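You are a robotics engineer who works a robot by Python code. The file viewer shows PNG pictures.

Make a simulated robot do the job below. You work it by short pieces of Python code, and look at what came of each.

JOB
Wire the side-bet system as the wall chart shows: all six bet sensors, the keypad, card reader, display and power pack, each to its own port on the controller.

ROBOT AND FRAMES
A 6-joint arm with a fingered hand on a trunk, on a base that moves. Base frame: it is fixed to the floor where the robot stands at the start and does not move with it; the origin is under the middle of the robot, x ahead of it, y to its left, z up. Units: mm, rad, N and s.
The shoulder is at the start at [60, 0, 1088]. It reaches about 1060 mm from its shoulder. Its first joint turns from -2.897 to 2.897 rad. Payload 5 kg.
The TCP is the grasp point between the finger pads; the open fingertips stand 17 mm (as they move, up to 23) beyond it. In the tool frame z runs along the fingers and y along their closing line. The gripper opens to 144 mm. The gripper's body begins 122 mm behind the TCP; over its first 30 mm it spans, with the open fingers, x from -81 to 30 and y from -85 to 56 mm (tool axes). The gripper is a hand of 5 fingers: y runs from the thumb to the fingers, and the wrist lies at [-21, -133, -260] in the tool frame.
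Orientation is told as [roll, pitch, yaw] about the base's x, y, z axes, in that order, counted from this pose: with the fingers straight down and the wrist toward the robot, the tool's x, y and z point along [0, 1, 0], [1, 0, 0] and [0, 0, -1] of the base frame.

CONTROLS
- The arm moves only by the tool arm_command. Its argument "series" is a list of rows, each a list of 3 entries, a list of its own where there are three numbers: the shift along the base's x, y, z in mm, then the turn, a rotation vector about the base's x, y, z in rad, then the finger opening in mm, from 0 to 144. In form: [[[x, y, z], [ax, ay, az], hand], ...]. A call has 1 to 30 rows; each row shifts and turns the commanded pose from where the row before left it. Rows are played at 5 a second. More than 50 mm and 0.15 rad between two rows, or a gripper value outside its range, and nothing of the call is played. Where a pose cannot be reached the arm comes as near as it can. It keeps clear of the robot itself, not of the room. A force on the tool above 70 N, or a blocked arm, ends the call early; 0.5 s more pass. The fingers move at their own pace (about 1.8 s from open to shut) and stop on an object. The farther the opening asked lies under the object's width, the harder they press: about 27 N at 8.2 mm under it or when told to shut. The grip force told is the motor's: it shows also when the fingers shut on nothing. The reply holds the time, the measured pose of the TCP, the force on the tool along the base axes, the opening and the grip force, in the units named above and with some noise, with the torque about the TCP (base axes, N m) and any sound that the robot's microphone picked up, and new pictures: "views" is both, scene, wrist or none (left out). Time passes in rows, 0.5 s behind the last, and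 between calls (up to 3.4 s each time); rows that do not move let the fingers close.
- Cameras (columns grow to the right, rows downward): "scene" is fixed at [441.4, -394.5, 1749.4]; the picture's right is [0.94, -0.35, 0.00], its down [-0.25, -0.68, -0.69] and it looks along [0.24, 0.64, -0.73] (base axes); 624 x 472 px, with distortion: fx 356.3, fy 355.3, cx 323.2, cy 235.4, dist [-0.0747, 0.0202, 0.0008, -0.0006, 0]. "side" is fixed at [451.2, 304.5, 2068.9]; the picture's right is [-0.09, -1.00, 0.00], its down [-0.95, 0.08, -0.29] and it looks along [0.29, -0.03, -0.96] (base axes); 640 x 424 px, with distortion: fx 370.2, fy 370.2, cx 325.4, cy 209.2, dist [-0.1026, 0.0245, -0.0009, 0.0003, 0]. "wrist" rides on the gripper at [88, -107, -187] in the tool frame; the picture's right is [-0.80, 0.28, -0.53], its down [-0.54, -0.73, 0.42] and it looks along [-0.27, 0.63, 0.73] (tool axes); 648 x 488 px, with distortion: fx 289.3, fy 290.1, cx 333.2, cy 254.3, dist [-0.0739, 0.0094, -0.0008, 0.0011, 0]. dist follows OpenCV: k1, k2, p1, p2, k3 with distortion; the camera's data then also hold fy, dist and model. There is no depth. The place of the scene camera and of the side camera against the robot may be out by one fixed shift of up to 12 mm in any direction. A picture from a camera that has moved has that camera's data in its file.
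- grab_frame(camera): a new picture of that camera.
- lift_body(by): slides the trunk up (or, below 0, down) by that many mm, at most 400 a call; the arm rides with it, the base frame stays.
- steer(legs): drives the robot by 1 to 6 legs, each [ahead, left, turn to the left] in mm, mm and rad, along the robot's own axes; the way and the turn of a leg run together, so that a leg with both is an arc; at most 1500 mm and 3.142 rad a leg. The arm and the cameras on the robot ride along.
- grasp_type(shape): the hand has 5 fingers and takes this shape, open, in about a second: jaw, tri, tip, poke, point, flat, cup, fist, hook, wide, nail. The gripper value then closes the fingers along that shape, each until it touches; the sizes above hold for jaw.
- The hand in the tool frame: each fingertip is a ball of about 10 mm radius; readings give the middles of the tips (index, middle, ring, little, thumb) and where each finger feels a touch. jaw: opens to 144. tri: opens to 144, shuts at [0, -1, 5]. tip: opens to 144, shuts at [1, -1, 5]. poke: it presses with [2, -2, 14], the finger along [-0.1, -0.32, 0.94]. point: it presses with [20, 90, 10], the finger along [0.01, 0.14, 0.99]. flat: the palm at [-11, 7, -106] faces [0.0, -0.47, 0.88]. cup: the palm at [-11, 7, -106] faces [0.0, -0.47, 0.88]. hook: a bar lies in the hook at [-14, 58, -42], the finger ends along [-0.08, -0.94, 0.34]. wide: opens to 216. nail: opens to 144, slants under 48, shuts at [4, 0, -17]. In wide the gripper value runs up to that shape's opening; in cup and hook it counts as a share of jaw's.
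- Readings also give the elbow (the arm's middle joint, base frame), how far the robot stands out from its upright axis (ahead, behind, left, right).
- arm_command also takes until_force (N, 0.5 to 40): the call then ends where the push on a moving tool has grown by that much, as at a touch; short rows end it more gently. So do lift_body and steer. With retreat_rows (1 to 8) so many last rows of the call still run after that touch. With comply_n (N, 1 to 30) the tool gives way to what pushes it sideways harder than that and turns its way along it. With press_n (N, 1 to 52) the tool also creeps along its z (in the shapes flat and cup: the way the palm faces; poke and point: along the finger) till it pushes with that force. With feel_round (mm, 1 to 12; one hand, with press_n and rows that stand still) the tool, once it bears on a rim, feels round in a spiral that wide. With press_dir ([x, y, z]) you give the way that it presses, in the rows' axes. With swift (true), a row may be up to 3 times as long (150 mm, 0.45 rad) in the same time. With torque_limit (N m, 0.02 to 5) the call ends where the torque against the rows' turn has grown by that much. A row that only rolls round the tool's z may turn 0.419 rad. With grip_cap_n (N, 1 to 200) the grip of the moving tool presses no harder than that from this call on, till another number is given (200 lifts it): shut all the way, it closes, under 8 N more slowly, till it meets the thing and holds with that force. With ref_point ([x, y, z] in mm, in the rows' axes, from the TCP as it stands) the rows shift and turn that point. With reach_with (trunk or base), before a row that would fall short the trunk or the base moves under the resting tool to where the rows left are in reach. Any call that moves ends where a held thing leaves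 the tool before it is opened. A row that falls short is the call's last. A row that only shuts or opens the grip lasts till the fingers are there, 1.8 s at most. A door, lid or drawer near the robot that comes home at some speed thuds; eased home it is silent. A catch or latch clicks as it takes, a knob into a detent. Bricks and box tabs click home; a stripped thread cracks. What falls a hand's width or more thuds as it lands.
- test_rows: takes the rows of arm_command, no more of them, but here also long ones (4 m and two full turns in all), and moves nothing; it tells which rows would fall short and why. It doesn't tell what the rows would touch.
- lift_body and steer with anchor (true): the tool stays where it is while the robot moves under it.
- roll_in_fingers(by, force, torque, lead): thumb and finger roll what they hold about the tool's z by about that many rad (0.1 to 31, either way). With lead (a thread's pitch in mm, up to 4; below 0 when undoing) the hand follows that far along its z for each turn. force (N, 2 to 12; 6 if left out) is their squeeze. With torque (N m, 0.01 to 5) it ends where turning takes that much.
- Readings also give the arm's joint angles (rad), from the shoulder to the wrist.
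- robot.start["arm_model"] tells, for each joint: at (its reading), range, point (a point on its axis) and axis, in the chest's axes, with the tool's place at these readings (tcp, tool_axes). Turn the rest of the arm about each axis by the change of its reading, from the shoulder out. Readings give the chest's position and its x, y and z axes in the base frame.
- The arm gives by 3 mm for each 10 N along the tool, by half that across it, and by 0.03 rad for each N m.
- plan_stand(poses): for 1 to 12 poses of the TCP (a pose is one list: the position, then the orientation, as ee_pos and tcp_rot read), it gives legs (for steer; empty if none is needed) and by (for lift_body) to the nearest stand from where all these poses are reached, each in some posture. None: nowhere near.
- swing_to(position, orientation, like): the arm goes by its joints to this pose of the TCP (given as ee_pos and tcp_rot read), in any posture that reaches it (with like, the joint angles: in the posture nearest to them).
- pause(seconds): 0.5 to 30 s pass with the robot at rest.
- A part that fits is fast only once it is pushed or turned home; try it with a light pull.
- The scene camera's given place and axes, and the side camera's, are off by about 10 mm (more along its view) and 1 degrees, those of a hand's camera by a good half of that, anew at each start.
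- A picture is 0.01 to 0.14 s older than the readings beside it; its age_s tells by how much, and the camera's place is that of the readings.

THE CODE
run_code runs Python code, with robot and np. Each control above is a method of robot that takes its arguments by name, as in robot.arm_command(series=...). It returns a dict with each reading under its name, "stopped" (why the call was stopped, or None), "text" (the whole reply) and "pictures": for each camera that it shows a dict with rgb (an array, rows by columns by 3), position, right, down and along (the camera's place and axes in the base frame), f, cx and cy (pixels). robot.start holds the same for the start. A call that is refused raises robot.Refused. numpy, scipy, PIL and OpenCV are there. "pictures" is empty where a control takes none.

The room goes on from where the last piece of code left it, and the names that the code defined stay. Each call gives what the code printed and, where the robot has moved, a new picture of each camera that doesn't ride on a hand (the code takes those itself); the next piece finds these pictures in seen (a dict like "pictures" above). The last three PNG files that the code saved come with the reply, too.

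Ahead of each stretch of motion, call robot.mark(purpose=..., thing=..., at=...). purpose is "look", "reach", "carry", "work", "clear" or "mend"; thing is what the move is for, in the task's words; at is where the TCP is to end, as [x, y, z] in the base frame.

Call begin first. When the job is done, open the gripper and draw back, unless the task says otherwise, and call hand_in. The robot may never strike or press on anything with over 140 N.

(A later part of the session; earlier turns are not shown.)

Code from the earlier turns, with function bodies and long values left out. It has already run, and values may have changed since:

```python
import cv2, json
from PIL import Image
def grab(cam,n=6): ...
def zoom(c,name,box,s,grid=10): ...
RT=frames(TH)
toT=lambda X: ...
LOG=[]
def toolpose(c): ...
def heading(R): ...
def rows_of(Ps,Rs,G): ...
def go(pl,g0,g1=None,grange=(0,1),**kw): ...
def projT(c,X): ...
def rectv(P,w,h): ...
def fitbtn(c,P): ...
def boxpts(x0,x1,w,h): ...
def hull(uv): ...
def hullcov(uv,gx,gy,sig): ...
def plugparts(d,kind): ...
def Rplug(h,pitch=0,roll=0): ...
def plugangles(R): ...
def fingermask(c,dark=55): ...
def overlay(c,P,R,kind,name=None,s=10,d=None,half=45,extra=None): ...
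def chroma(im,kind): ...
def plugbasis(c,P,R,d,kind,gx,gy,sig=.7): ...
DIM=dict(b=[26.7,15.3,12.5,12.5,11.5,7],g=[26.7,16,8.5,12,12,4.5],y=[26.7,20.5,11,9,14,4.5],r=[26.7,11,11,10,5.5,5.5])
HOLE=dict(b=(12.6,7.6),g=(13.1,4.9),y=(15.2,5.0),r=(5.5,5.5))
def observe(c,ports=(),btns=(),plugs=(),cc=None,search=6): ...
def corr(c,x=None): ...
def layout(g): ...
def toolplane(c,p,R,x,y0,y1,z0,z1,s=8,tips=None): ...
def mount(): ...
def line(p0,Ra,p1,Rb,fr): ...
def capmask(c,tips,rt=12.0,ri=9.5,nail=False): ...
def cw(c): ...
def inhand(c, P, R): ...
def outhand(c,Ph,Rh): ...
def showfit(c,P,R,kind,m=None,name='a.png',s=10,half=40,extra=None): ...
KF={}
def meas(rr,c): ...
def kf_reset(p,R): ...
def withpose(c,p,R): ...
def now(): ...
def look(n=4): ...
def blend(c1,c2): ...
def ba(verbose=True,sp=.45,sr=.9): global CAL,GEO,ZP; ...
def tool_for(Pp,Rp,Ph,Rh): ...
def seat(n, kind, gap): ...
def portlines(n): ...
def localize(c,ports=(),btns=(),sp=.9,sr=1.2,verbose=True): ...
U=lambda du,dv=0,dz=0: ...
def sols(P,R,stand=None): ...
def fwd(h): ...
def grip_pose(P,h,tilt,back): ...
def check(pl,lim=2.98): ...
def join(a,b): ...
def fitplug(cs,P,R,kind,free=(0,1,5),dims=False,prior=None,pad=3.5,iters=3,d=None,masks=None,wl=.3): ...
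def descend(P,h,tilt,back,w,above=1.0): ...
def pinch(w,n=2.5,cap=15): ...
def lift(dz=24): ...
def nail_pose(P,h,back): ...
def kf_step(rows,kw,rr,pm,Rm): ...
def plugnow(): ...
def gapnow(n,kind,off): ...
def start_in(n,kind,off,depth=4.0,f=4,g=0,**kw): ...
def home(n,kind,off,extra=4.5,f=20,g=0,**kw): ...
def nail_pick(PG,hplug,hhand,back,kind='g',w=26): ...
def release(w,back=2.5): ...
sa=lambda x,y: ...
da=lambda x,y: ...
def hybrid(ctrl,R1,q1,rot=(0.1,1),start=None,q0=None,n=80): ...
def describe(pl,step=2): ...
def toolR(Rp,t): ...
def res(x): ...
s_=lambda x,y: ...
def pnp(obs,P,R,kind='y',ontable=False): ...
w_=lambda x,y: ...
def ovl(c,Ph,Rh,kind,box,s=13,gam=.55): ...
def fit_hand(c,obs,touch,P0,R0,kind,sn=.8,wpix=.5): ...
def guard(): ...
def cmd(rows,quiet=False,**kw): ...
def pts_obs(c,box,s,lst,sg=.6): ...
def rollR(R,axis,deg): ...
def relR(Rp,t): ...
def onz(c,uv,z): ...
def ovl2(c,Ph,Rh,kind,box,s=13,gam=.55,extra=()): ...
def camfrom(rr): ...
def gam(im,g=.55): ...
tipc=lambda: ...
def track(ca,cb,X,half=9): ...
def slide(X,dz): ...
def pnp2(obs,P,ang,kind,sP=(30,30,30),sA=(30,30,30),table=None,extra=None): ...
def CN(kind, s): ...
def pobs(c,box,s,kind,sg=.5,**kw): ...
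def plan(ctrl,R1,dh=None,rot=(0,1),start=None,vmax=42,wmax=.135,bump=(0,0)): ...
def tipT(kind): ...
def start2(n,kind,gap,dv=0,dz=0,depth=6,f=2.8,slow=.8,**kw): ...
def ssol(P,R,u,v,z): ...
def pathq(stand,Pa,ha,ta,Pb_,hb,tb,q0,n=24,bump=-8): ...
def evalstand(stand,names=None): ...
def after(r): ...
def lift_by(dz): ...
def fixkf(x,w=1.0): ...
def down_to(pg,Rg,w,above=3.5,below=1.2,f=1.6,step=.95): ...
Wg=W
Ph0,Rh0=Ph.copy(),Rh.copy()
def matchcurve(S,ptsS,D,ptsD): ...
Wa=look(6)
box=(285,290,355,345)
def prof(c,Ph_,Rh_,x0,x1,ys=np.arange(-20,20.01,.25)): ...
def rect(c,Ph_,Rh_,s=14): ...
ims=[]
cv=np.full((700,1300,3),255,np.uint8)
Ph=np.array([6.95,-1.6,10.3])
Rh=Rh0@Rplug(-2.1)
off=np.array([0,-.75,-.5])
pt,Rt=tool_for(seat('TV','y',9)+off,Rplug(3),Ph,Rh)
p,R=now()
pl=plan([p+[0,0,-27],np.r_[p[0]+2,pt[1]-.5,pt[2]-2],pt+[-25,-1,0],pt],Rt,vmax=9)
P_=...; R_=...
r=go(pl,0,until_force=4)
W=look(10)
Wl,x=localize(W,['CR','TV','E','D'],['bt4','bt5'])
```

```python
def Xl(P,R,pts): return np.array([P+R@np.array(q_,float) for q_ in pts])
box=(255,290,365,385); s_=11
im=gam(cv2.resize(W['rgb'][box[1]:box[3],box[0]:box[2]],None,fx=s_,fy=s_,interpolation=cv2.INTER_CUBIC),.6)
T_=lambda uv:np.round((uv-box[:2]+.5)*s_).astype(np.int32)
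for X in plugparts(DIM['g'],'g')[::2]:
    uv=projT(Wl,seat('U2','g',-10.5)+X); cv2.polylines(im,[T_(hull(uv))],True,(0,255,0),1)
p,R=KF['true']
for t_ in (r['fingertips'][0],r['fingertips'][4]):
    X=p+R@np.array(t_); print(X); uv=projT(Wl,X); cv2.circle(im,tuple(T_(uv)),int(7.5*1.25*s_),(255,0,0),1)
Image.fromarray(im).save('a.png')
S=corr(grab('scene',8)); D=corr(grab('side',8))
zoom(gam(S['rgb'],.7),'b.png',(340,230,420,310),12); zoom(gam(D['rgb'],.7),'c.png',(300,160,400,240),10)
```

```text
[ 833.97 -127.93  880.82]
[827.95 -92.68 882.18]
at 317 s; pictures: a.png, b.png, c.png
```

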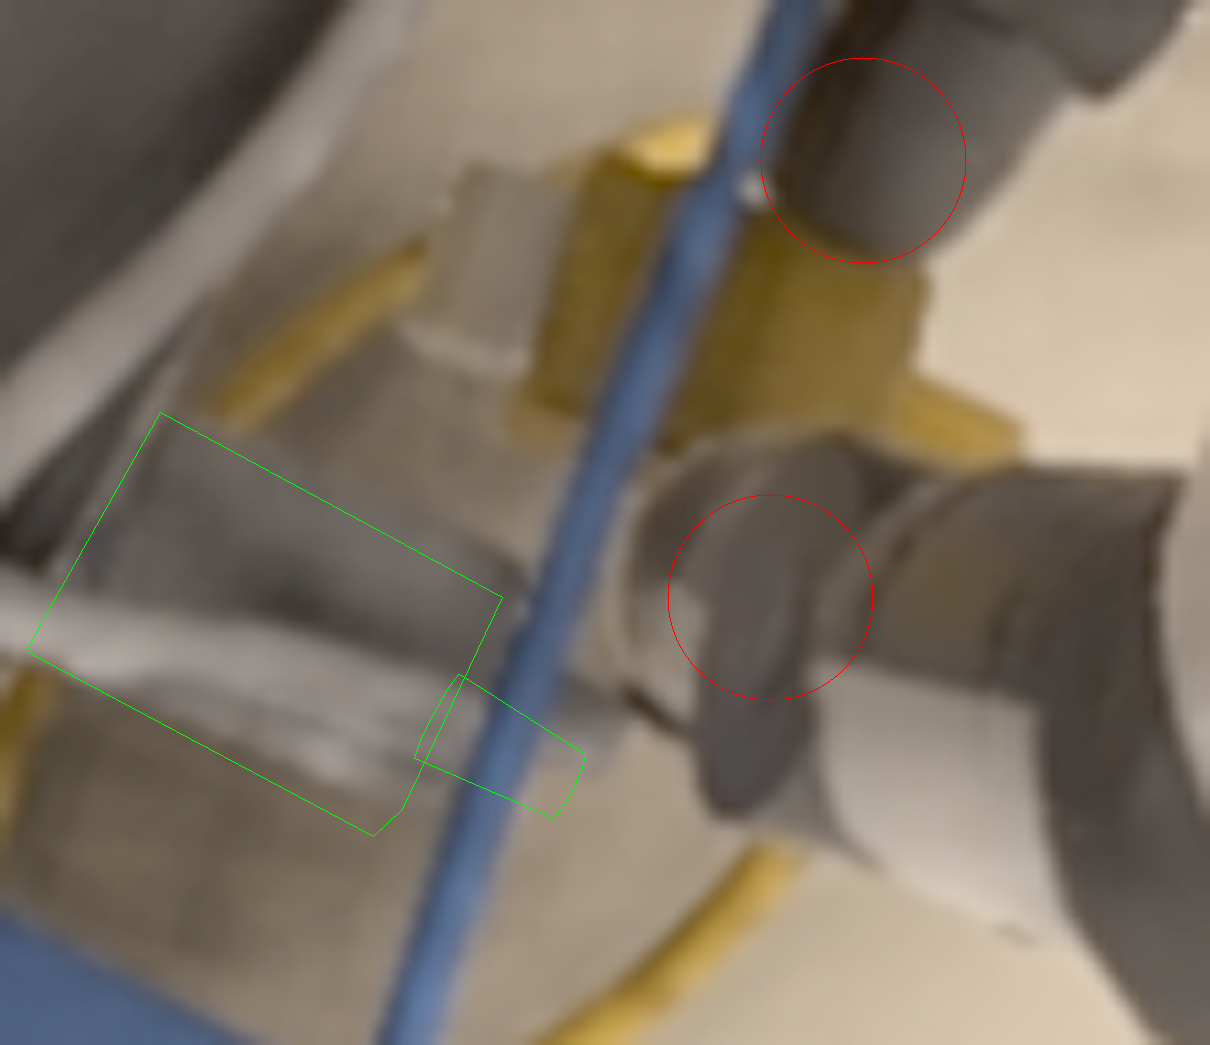

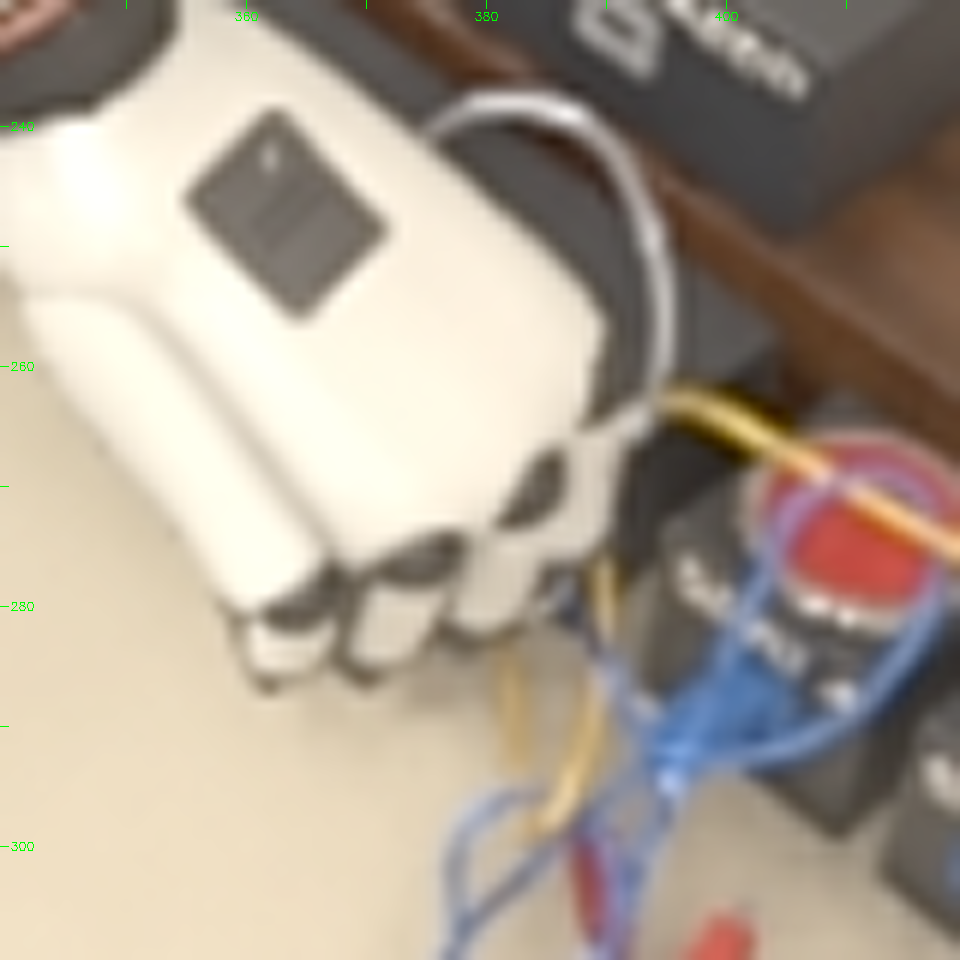

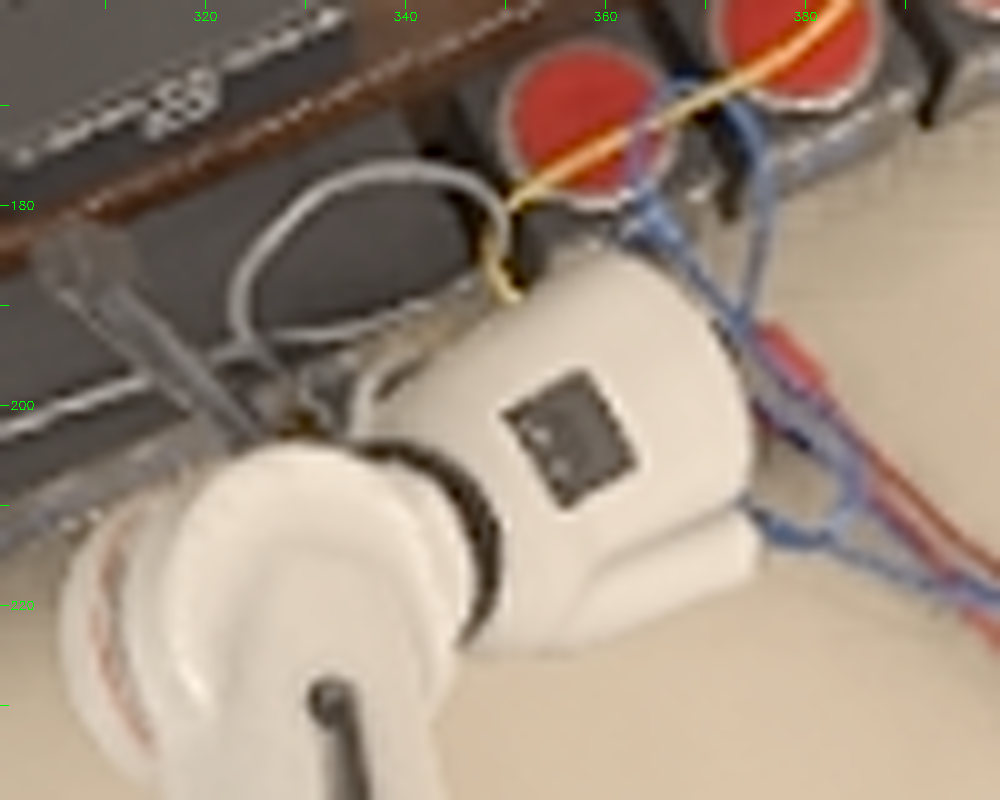

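```python
W=look(24)
Ph1=np.array([6.0,-2.4,10.1]); Rh1=Rh@Rplug(8)
def rectov(c,Ph_,Rh_,kind,s=16,g=.8,chrom=False):
    im=rect(c,Ph_,Rh_,s).astype(np.float32)
    if chrom: ch=(im[...,0]-im[...,2])/im.sum(2)*(1 if kind in 'yr' else -1); lo,hi=np.percentile(ch,[2,99]); im=np.repeat(np.clip((ch-lo)/(hi-lo),0,1)[...,None]*255,3,2)
    else: lo,hi=np.percentile(im,[1,90]); im=np.clip((im-lo*.7)/(hi-lo*.7),0,1)**g*255
    im=np.ascontiguousarray(im.astype(np.uint8)); P,R=outhand(c,Ph_,Rh_); cl=R.T@(RT@c['position']-P)
    pr=lambda X:(lambda Y:np.round(np.c_[(22-Y[:,1])*s,(30-Y[:,0])*s]).astype(np.int32))(cl+(X-cl)*(cl[2]/(cl[2]-X[:,2]))[:,None])
    for X in plugparts(DIM[kind],kind):
        for q_ in pr(X) if len(X)==8 else []: cv2.drawMarker(im,tuple(map(int,q_)),(0,255,0),0,9,1)
        if len(X)>8: cv2.polylines(im,[hull(pr(X).astype(float)).astype(np.int32)],True,(0,255,0),1)
    return im
Image.fromarray(np.hstack([rectov(W,Ph1,Rh1,'y'),rectov(W,Ph1,Rh1,'y',chrom=True)])).save('a.png')
Image.fromarray(np.hstack([rectov(Wg,Ph0,Rh0,'y'),rectov(Wg,Ph0,Rh0,'y',chrom=True)])).save('b.png')
```

```text
at 317 s; pictures: a.png, b.png
```

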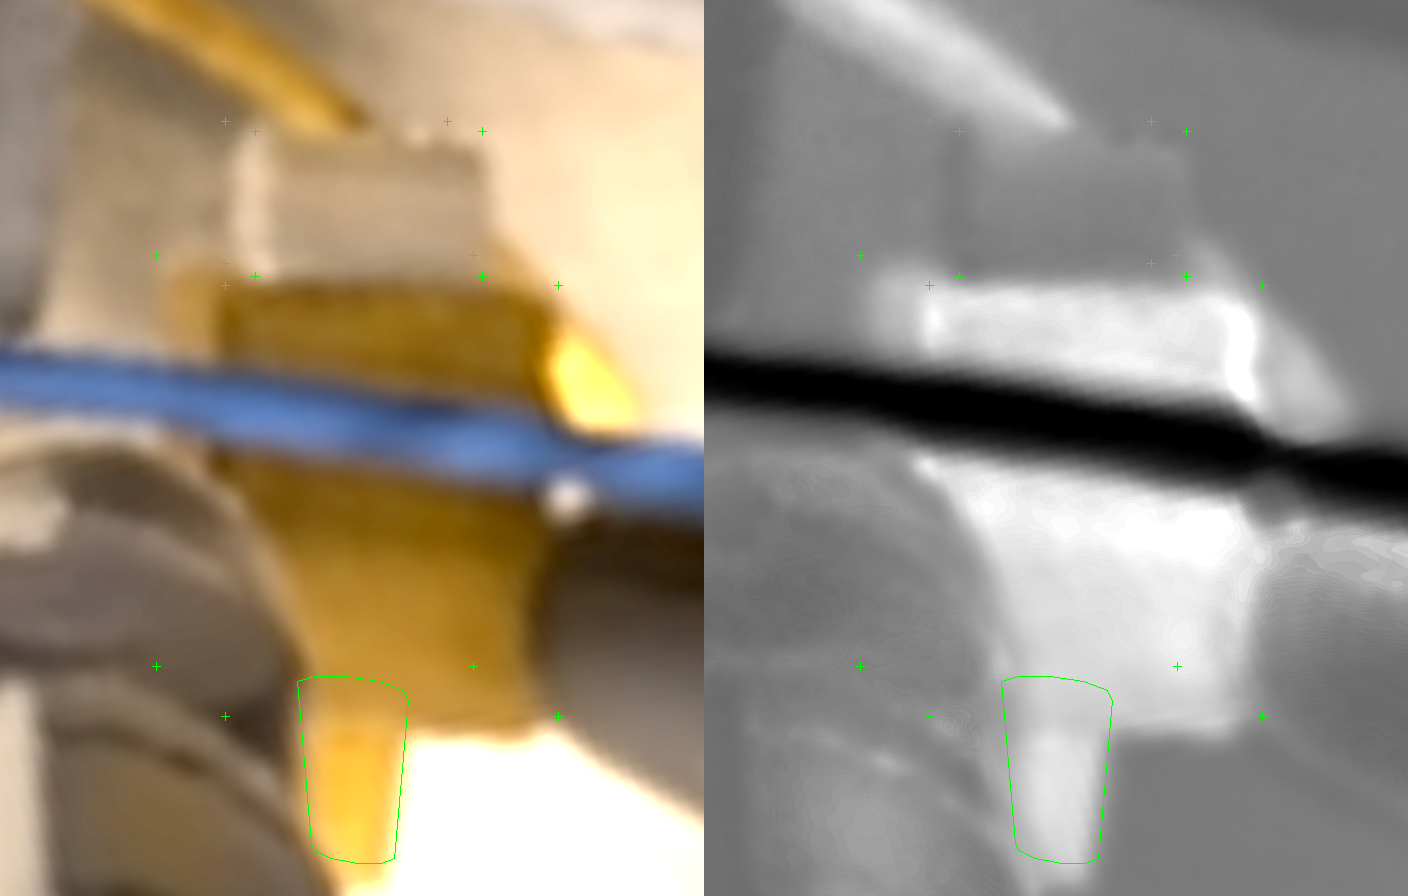

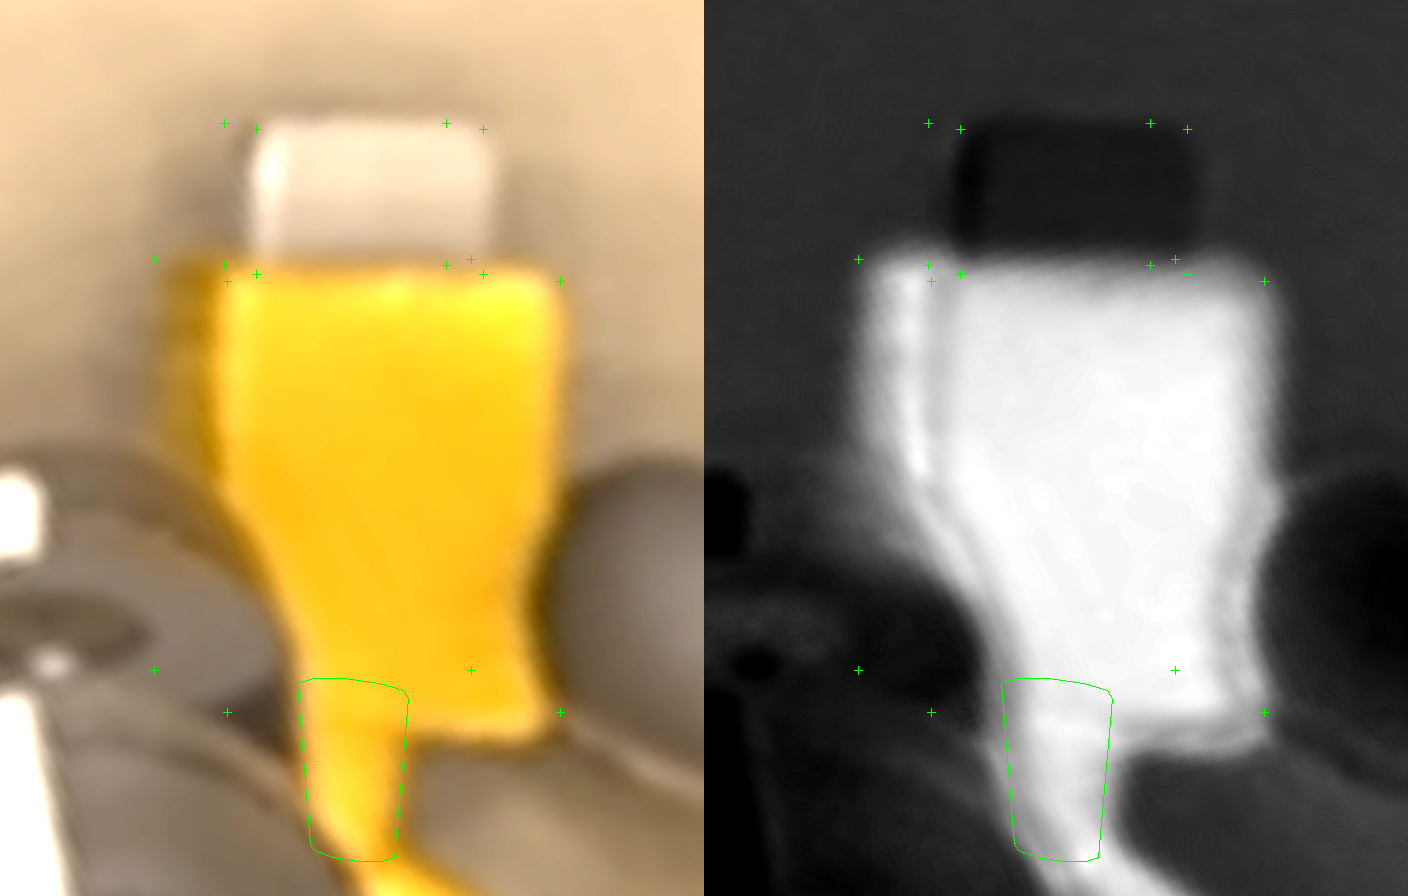

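```python
def along_ray(c,Ph_,Rh_,kind,dz_tip,dz_tail,dx=0,dy_tip=0,dy_tail=0,roll=0):
    # keep the picture the same, move tip / tail along the viewing rays by dz (plug frame, up +)
    P,R=outhand(c,Ph_,Rh_); cl=R.T@(RT@c['position']-P); xt=DIM[kind][0]/2+DIM[kind][3]; xr=-DIM[kind][0]/2-4
    a=np.array([xt+dx,dy_tip,0.]); b=np.array([xr+dx,dy_tail,0.]); a=a+(cl-a)*dz_tip/cl[2]; b=b+(cl-b)*dz_tail/cl[2]
    d=(a-b)/np.linalg.norm(a-b); Rn=Rplug(np.degrees(np.arctan2(d[1],d[0])),np.degrees(np.arcsin(d[2])),roll)
    return Ph_+Rh_@((a+b)/2-d*(xt+xr)/2),Rh_@Rn
Ph,Rh=along_ray(W,Ph1,Rh1,'y',-.9,.4,dx=-.5); print(Ph,plugangles(plugnow()[1]),tipT('y'))
off=np.array([0,-.2,-.5])
pt,Rt=tool_for(seat('TV','y',4)+off+[0,-22.15*np.sin(np.radians(5)),0],Rplug(5),Ph,Rh); p,R=now(); print(pt,heading(Rt),Rt[:,2]*57.3)
r=cmd(rows_of(*line(p,R,pt,Rt,[.2,.5,.8,1])[:2],[0]*5),until_force=3); print(r['fingertips'],toT(r['wrist_force']),tipT('y'))
W=look(16); Wl,x=localize(W,['CR'],['bt4','bt5'])
Image.fromarray(np.hstack([rectov(W,Ph1,Rh1,'y'),rectov(W,Ph1,Rh1,'y',chrom=True)])).save('a.png')
Image.fromarray(cv2.resize(gam(W['rgb'][130:430,130:460],.7),None,fx=3.5,fy=3.5,interpolation=cv2.INTER_CUBIC)).save('c.png')
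```

```text
[ 5.49 -2.26 10.16] [10.18 -1.98  0.01] [ 860.02 -105.19  876.72]
[ 837.23 -112.81  886.46] -1.0827350045327906 [ 13.92   0.03 -55.58]
t 317.9 stop None | tcp [ 837.31 -112.73  886.44] h -1.07 z-axis [13.92  0.06] | [-2.6, -1.9, 0.3] [0.02, 0.03, 0.07] 12.3 20.3 q [ 0.23  0.18  1.79 -1.03  1.09  1.53]
    ['touch: [[0.5, 8.9, 6.2], -, -, -, [-1.3, -14.2, 8.3]]', "joints allow a turn about the tool's z of: [2.793, -0.698]"]
[[2.2, 15.5, 5.7], [-12.4, -3.6, -83.4], [-35.8, -6.2, -93.1], [-53.7, -6.6, -99.9], [-2.6, -19.1, 3.8]] [-3.11 -0.84  0.3 ] [ 866.83 -108.56  878.1 ]
loc [ 1.02  0.13  0.3   0.08  0.04 -0.1 ] {'CR': [-0.0, -0.0], 'bt4': [0.6, 1.0], 'bt5': [-0.2, 0.6]}
at 319 s; pictures: scene, side, a.png, c.png
```

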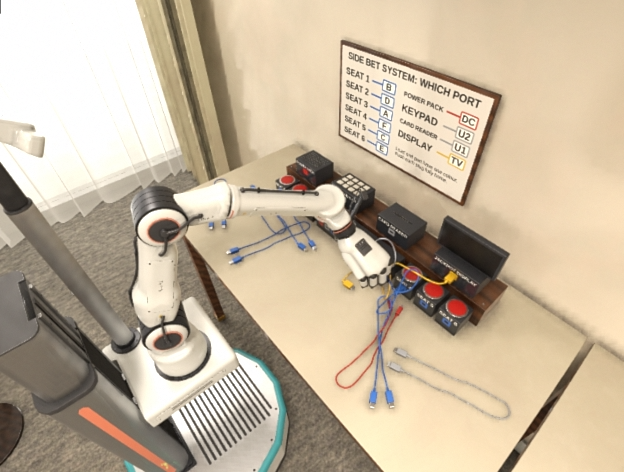

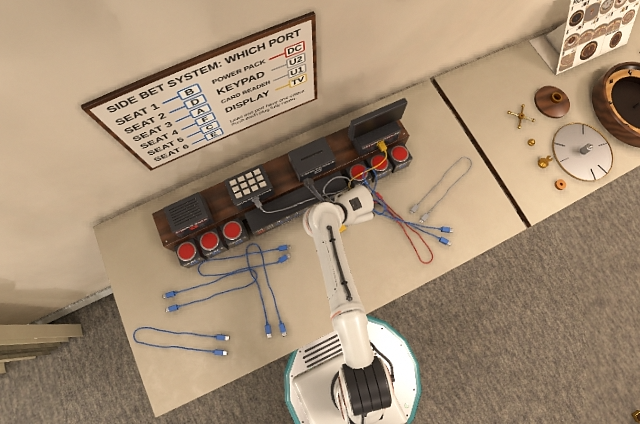

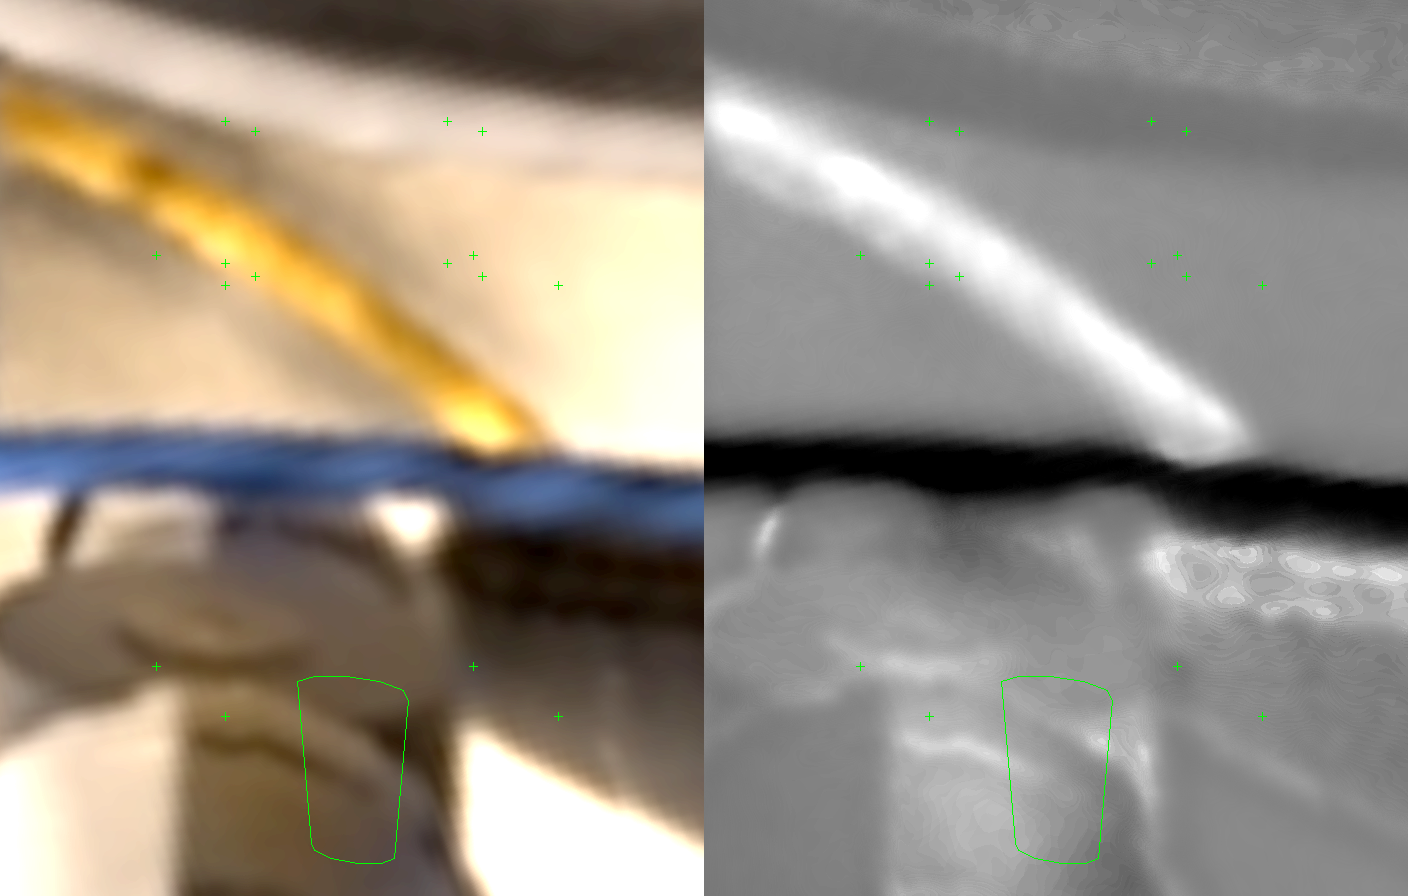

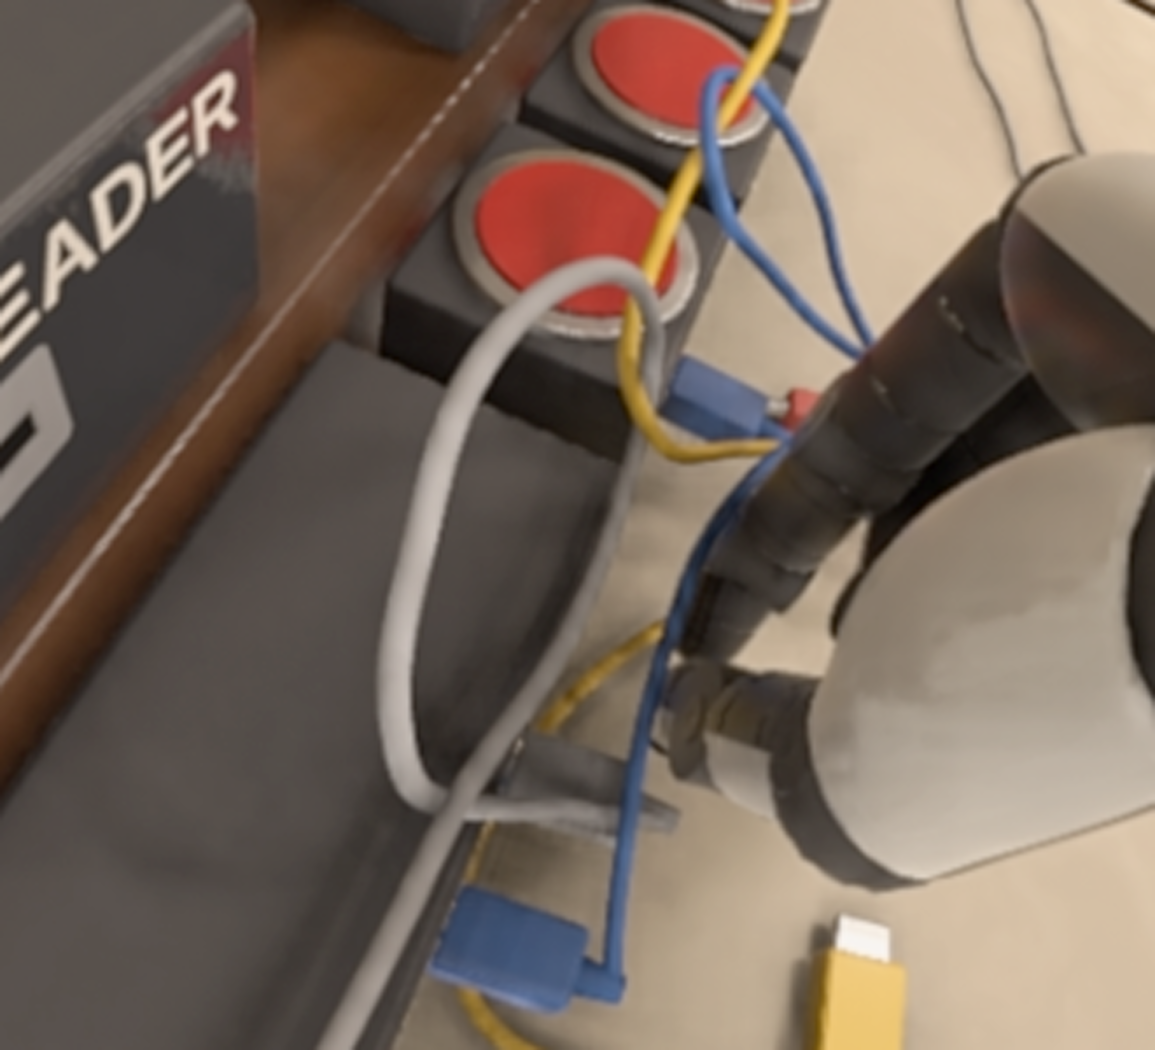

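```python
for i,(rows,kw,rr) in enumerate(LOG):
    t_=[l for l in rr['text'].split('\n') if l.startswith(('touch','heard'))]
    if t_ and (kw or 'heard' in ' '.join(t_)):
        sh=[l for l in rr['text'].split('\n') if l.startswith('shape')]
        print(i,rr['time'],sh[0][6:] if sh else '',{k:v for k,v in kw.items() if k!='press_dir'},rr['fingertips'][0],rr['fingertips'][4],rr['gripper_width'],rr['grip_force'],toT(rr['wrist_force']).round(0),toT(rr['ee_pos']).round(0),' '.join(t_).replace('touch: ','').replace(' -, -, -,',''))
```

```text
0. 2.] [ 583. -147.  859.] [[-0.6, 5.4, 8.7], [-4.1, -13.5, 11.7]]
14 40.4  tip {'until_force': 1.5} [3.3, 5.5, 5.0] [-0.5, -13.2, 4.3] 2.6 5.3 [-0. -1. -1.] [ 584. -146.  865.] [[0.8, -0.7, 8.3], [-1.9, -10.8, 12.6]]
18 51.9  nail {'until_force': 2} [3.0, 23.6, -16.5] [3.1, -24.8, -18.2] 25.1 0.0 [ 0. -0.  2.] [ 587. -150.  839.] [[1.7, 39.0, -10.6], -]
19 54.1  nail {'press_n': 3, 'grip_cap_n': 5} [3.7, 15.0, -16.2] [3.0, -17.9, -17.7] 10.9 5.1 [-0. -1.  3.] [ 586. -151.  839.] [[-1.0, 6.9, -7.5], [-0.4, -10.7, -8.4]]
21 59.5  nail {'grip_cap_n': 16} [4.5, 14.0, -15.8] [4.5, -18.3, -16.8] 8.0 16.0 [-0. -0. -0.] [787. 132. 967.] [[-2.1, 7.9, -7.5], [-1.5, -10.1, -5.7]]
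23 63.2  nail {'until_force': 4} [4.6, 14.8, -14.3] [3.1, -16.9, -17.4] 6.8 16.0 [-3. -0. -0.] [925. 158. 955.] [[-1.1, 7.6, -5.7], [-1.8, -8.6, -6.6]]
24 65.3  nail {'until_force': 12} [5.0, 14.0, -15.7] [3.1, -16.9, -17.4] 6.9 16.0 [-4. -0.  1.] [938. 157. 955.] [[-0.6, 7.9, -6.0], [-2.5, -9.3, -7.0]]
25 69.6  nail {'grip_cap_n': 20} [4.8, 15.8, -15.7] [3.1, -16.4, -18.8] 12.6 19.6 [-2. -1.  2.] [925. 158. 949.] [[1.7, 8.1, -12.6], [3.6, -9.0, -16.1]]
26 71.2  nail {'until_force': 16} [4.8, 15.8, -15.7] [1.1, -16.0, -18.8] 12.0 20.1 [-10.   0.   3.] [933. 159. 948.] [[2.2, 8.0, -12.6], [1.1, -7.8, -15.9]] heard: snap
30 82.4  nail {'press_n': 3, 'grip_cap_n': 5} [4.7, 15.3, -16.3] [3.0, -19.0, -18.3] 13.5 4.7 [-0.  0.  1.] [661. -48. 834.] [[6.0, 6.6, -15.7], [2.8, -9.7, -16.2]]
32 89.2  nail {'grip_cap_n': 18} [5.2, 14.1, -15.9] [3.0, -18.1, -18.4] 11.7 18.6 [-0. -1.  0.] [832. -76. 864.] [[2.8, 6.7, -12.6], [1.8, -10.5, -12.4]]
33 91.3  nail {'until_force': 4.5} [5.2, 14.1, -15.9] [3.0, -18.1, -18.4] 11.6 18.2 [-2. -0.  0.] [843. -77. 864.] [[3.2, 7.0, -12.4], [0.8, -9.9, -13.2]]
34 93.2  nail {'until_force': 15} [5.2, 14.1, -15.9] [1.5, -17.5, -18.9] 11.2 18.0 [-12.  -0.   1.] [853. -79. 864.] [[2.7, 6.7, -13.4], [0.8, -10.1, -14.3]] heard: snap
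41 114.6  tip {'grip_cap_n': 14} [1.9, 10.2, 4.7] [-1.6, -12.6, 3.9] 3.0 14.3 [-0.  0.  0.] [745. 115. 878.] [[0.5, 3.9, 9.4], [-8.0, -14.6, 15.2]]
48 145.0  tip {'until_force': 3} [0.1, 23.8, 5.7] [0.1, -25.5, 3.8] 27.6 0.1 [ 0. -0.  0.] [737. 113. 858.] [[3.8, 26.1, 18.4], -]
49 146.5  tip {'grip_cap_n': 16} [1.0, 16.9, 4.9] [0.2, -20.4, 4.4] 18.1 7.2 [ 1. -0. -0.] [737. 113. 858.] [[1.0, 9.4, 4.9], [0.5, -10.9, 3.4]]
50 153.0  tip {'until_force': 4, 'grip_cap_n': 22} [1.2, 16.4, 7.4] [1.2, -19.7, 4.6] 17.1 10.0 [-0.  0.  0.] [664.  -8. 886.] [[0.9, 9.7, 5.3], [0.0, -11.3, 3.8]]
51 166.4  tip {'until_force': 3.5} [1.5, 17.0, 5.5] [1.2, -19.7, 4.6] 16.2 10.3 [-0. -0. -1.] [ 797. -276.  966.] [[0.5, 10.5, 5.6], [0.1, -11.0, 4.0]]
52 168.5  tip {'grip_cap_n': 200} [3.0, 17.0, 6.6] [-0.3, -17.7, 3.9] 15.6 12.3 [-0.  1. -1.] [ 921. -292.  965.] [[1.6, 11.3, 5.2], [-0.1, -9.4, 3.2]]
53 170.7  tip {'until_force': 4.5} [1.0, 17.3, 6.0] [0.2, -19.2, 3.5] 16.7 22.9 [-3. -1. -0.] [ 929. -290.  964.] [[-0.2, 9.5, 5.5], [-0.4, -11.5, 3.8]]
54 172.2  tip {'until_force': 15} [2.6, 14.2, 4.4] [-6.8, -16.0, 2.4] 12.6 27.3 [ 1.  0. -1.] [ 933. -293.  965.] [[3.1, 11.9, 5.0], [-4.8, -8.3, 2.4]]
55 173.9  tip {'grip_cap_n': 18} [2.4, 14.8, 4.5] [-3.7, -17.8, 3.5] 14.4 8.4 [ 0. -0. -1.] [ 857. -294.  967.] [[1.8, 11.0, 4.6], [-2.5, -10.3, 4.8]]
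57 177.0  tip {'until_force': 1.5} [1.2, 15.7, 6.1] [-2.3, -18.5, 3.7] 13.7 9.8 [-0.  1. -0.] [ 803. -297.  858.] [[1.6, 10.8, 5.2], [-2.3, -10.5, 5.1]]
62 187.5  tip {'grip_cap_n': 14} [2.1, 13.9, 5.6] [0.1, -13.1, 4.0] 6.2 13.8 [-1.  0.  0.] [ 790. -239.  871.] [[1.2, 7.0, 5.0], [1.0, -5.5, 5.0]]
67 201.1  nail {'until_force': 2} [2.9, 22.5, -15.9] [3.0, -23.6, -17.8] 26.3 0.1 [ 0. -1.  3.] [ 688. -144.  847.] [[8.6, 17.5, -6.4], -]
69 203.4  nail {'until_force': 2} [3.6, 26.1, -16.0] [3.0, -27.2, -18.8] 31.0 0.0 [-0. -1.  1.] [ 665. -135.  837.] [[8.0, 21.2, -4.6], -]
70 205.1  nail {'grip_cap_n': 9} [3.5, 17.2, -15.7] [3.2, -20.0, -17.8] 15.5 8.9 [0. 0. 0.] [ 665. -135.  837.] [[3.5, 9.7, -15.6], [3.2, -10.4, -18.0]]
71 209.6  nail {'grip_cap_n': 20} [4.8, 16.2, -16.0] [3.2, -20.0, -17.8] 14.1 19.8 [0. 1. 0.] [ 915. -291.  945.] [[4.5, 9.1, -15.9], [4.6, -12.3, -17.6]]
72 212.0  nail {'until_force': 4.5} [4.8, 16.2, -16.0] [1.9, -20.1, -18.1] 14.1 20.3 [-2.  0. -1.] [ 926. -290.  944.] [[4.7, 8.8, -16.1], [3.6, -11.0, -18.1]]
73 228.5  nail {'press_n': 4, 'feel_round': 3.5} [4.8, 16.2, -16.0] [3.0, -18.7, -18.4] 13.5 20.4 [-0.  1. -0.] [ 925. -294.  943.] [[4.5, 9.6, -15.9], [3.1, -11.1, -18.3]]
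74 231.4  nail {'until_force': 4} [4.8, 16.2, -16.0] [3.0, -18.7, -18.4] 13.5 19.9 [-0.  1. -0.] [ 929. -290.  985.] [[4.4, 8.8, -15.9], [2.9, -11.5, -17.8]]
75 235.4  nail {'until_force': 1.3} [4.8, 16.2, -16.0] [3.0, -18.7, -18.4] 13.5 19.9 [ 0.  0. -0.] [ 928. -291.  977.] [[4.6, 8.1, -16.0], [2.9, -9.8, -17.4]]
76 237.5  nail {'until_force': 1.3} [4.8, 16.2, -16.0] [3.0, -18.7, -18.4] 13.5 20.0 [-1. -1.  1.] [ 931. -290.  977.] [[5.5, 9.0, -15.9], [3.2, -10.4, -18.1]]
80 243.6  nail {'until_force': 4.5} [4.8, 16.2, -16.0] [3.0, -19.1, -17.4] 13.6 20.1 [-1.  2.  1.] [ 926. -292.  943.] [[4.8, 9.5, -15.3], [3.9, -11.5, -18.1]]
81 245.4  nail {'until_force': 8} [4.8, 16.2, -16.0] [3.0, -19.1, -17.4] 13.5 19.5 [-4.  1.  1.] [ 928. -290.  944.] [[5.4, 8.6, -16.0], [3.4, -10.2, -18.0]]
82 247.2  nail {'until_force': 14} [4.8, 16.2, -16.0] [1.9, -19.1, -17.8] 13.6 20.0 [-13.   1.   2.] [ 934. -292.  944.] [[3.9, 10.4, -16.4], [2.0, -11.3, -17.6]] heard: snap
87 258.8  tip {'until_force': 2.5} [0.8, 20.6, 6.9] [-0.1, -21.5, 4.7] 22.1 0.0 [2. 1. 1.] [ 783. -103.  863.] [[4.8, 22.5, 18.1], -]
88 260.5  tip {'grip_cap_n': 200} [2.9, 14.8, 6.2] [0.1, -16.0, 4.0] 10.5 26.4 [-0. -0. -0.] [ 781. -102.  862.] [[0.3, 9.2, 5.1], [1.4, -7.4, 4.9]]
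90 266.4  tip {'until_force': 4.5} [1.4, 15.9, 5.5] [-1.4, -15.0, 4.4] 10.4 27.1 [-1.  0.  1.] [840. -39. 886.] [[0.5, 9.0, 4.8], [0.0, -7.0, 3.8]]
94 271.5  tip {'until_force': 1.7} [2.1, 16.1, 6.3] [-1.7, -14.2, 4.2] 10.6 26.7 [-3. -1.  1.] [841. -42. 885.] [[-0.2, 9.2, 5.2], [-1.1, -7.1, 4.2]]
96 274.3  tip {'until_force': 2} [2.1, 16.1, 6.3] [-1.2, -14.6, 3.5] 10.6 27.3 [-1. -0.  1.] [806. -38. 857.] [[0.8, 9.0, 5.2], [0.4, -7.2, 4.2]]
100 281.0  tip {'grip_cap_n': 200} [3.1, 15.3, 6.0] [1.0, -15.7, 3.6] 10.6 26.5 [ 0. -1. -0.] [803. -49. 858.] [[0.8, 8.1, 4.5], [2.5, -7.9, 4.2]]
102 287.0  tip {'until_force': 2.8} [3.1, 15.3, 6.0] [-0.2, -16.0, 3.7] 10.6 26.8 [-1. -0. -0.] [845. -42. 887.] [[0.7, 8.8, 4.9], [2.4, -8.0, 4.3]]
103 289.1  tip {'until_force': 15} [0.1, 15.1, 6.0] [-1.6, -15.7, 2.7] 10.5 26.8 [-12.   2.   2.] [852. -44. 887.] [[1.5, 9.4, 6.5], [-0.1, -8.3, 4.0]]
104 290.2  tip {'until_force': 10} [0.1, 15.1, 6.0] [-2.6, -15.1, 3.0] 10.5 27.1 [-13.  -0.   1.] [856. -43. 887.] [[0.9, 9.4, 6.1], [-0.7, -7.2, 3.4]]
105 291.0  tip {'until_force': 9} [0.1, 15.1, 6.0] [-2.6, -15.1, 3.0] 10.5 26.4 [-16.   1.   2.] [859. -42. 887.] [[1.3, 11.3, 6.4], [-0.5, -6.8, 4.3]] heard: snap
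109 301.0  tip {'until_force': 1.6} [1.5, 24.3, 4.7] [-0.2, -25.6, 4.6] 29.8 0.0 [-1. -1.  0.] [681.  53. 859.] [-, [-8.1, -27.7, 16.1]]
110 302.5  tip {'grip_cap_n': 200} [4.7, 9.8, 3.0] [0.7, -8.5, 1.2] 13.1 26.6 [ 0. -3.  9.] [683.  53. 863.] [[-1.2, 9.6, 12.8], [-0.2, -10.2, 13.3]]
114 306.6  tip {'press_n': 6} [0.3, 22.5, 5.0] [-0.1, -25.2, 4.0] 27.4 0.0 [-1.  1.  6.] [682.  58. 857.] [-, [-7.7, -27.7, 17.0]]
115 308.1  tip {'grip_cap_n': 11} [0.4, 15.8, 5.4] [-0.7, -21.1, 3.4] 15.8 11.0 [-1.  1.  5.] [682.  58. 857.] [[0.2, 7.8, 6.6], [-2.7, -16.0, 9.3]]
117 312.8  tip {'grip_cap_n': 20} [0.7, 16.2, 5.7] [1.2, -19.7, 4.8] 13.2 8.9 [-0.  1. -0.] [ 773. -111.  917.] [[1.4, 9.3, 5.4], [-0.1, -12.6, 6.6]]
118 316.6  tip {'until_force': 4} [0.7, 16.2, 5.7] [-2.4, -19.4, 3.7] 13.6 9.0 [-1.  0. -0.] [ 831. -112.  886.] [[-0.4, 9.6, 6.4], [-0.8, -14.2, 8.3]]
119 317.9  tip {'until_force': 3} [2.2, 15.5, 5.7] [-2.6, -19.1, 3.8] 12.3 20.3 [-3. -1.  0.] [ 837. -113.  886.] [[0.5, 8.9, 6.2], [-1.3, -14.2, 8.3]]
at 319 s; pictures: none, as the robot has not moved
```

```python
S=corr(grab('scene',10)); D=corr(grab('side',10)); W=look(10); Wl,x=localize(W,['CR'],['bt4','bt5'])
zoom(gam(S['rgb'],.8),'a.png',(320,250,400,310),14); zoom(gam(D['rgb'],.8),'b.png',(300,190,380,250),14)
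zoom(gam(W['rgb'],.8),'c.png',(220,330,450,488),5)
```

```text
loc [ 1.02  0.13  0.3   0.08  0.04 -0.1 ] {'CR': [-0.0, -0.0], 'bt4': [0.6, 1.0], 'bt5': [-0.2, 0.6]}
at 319 s; pictures: a.png, b.png, c.png
```

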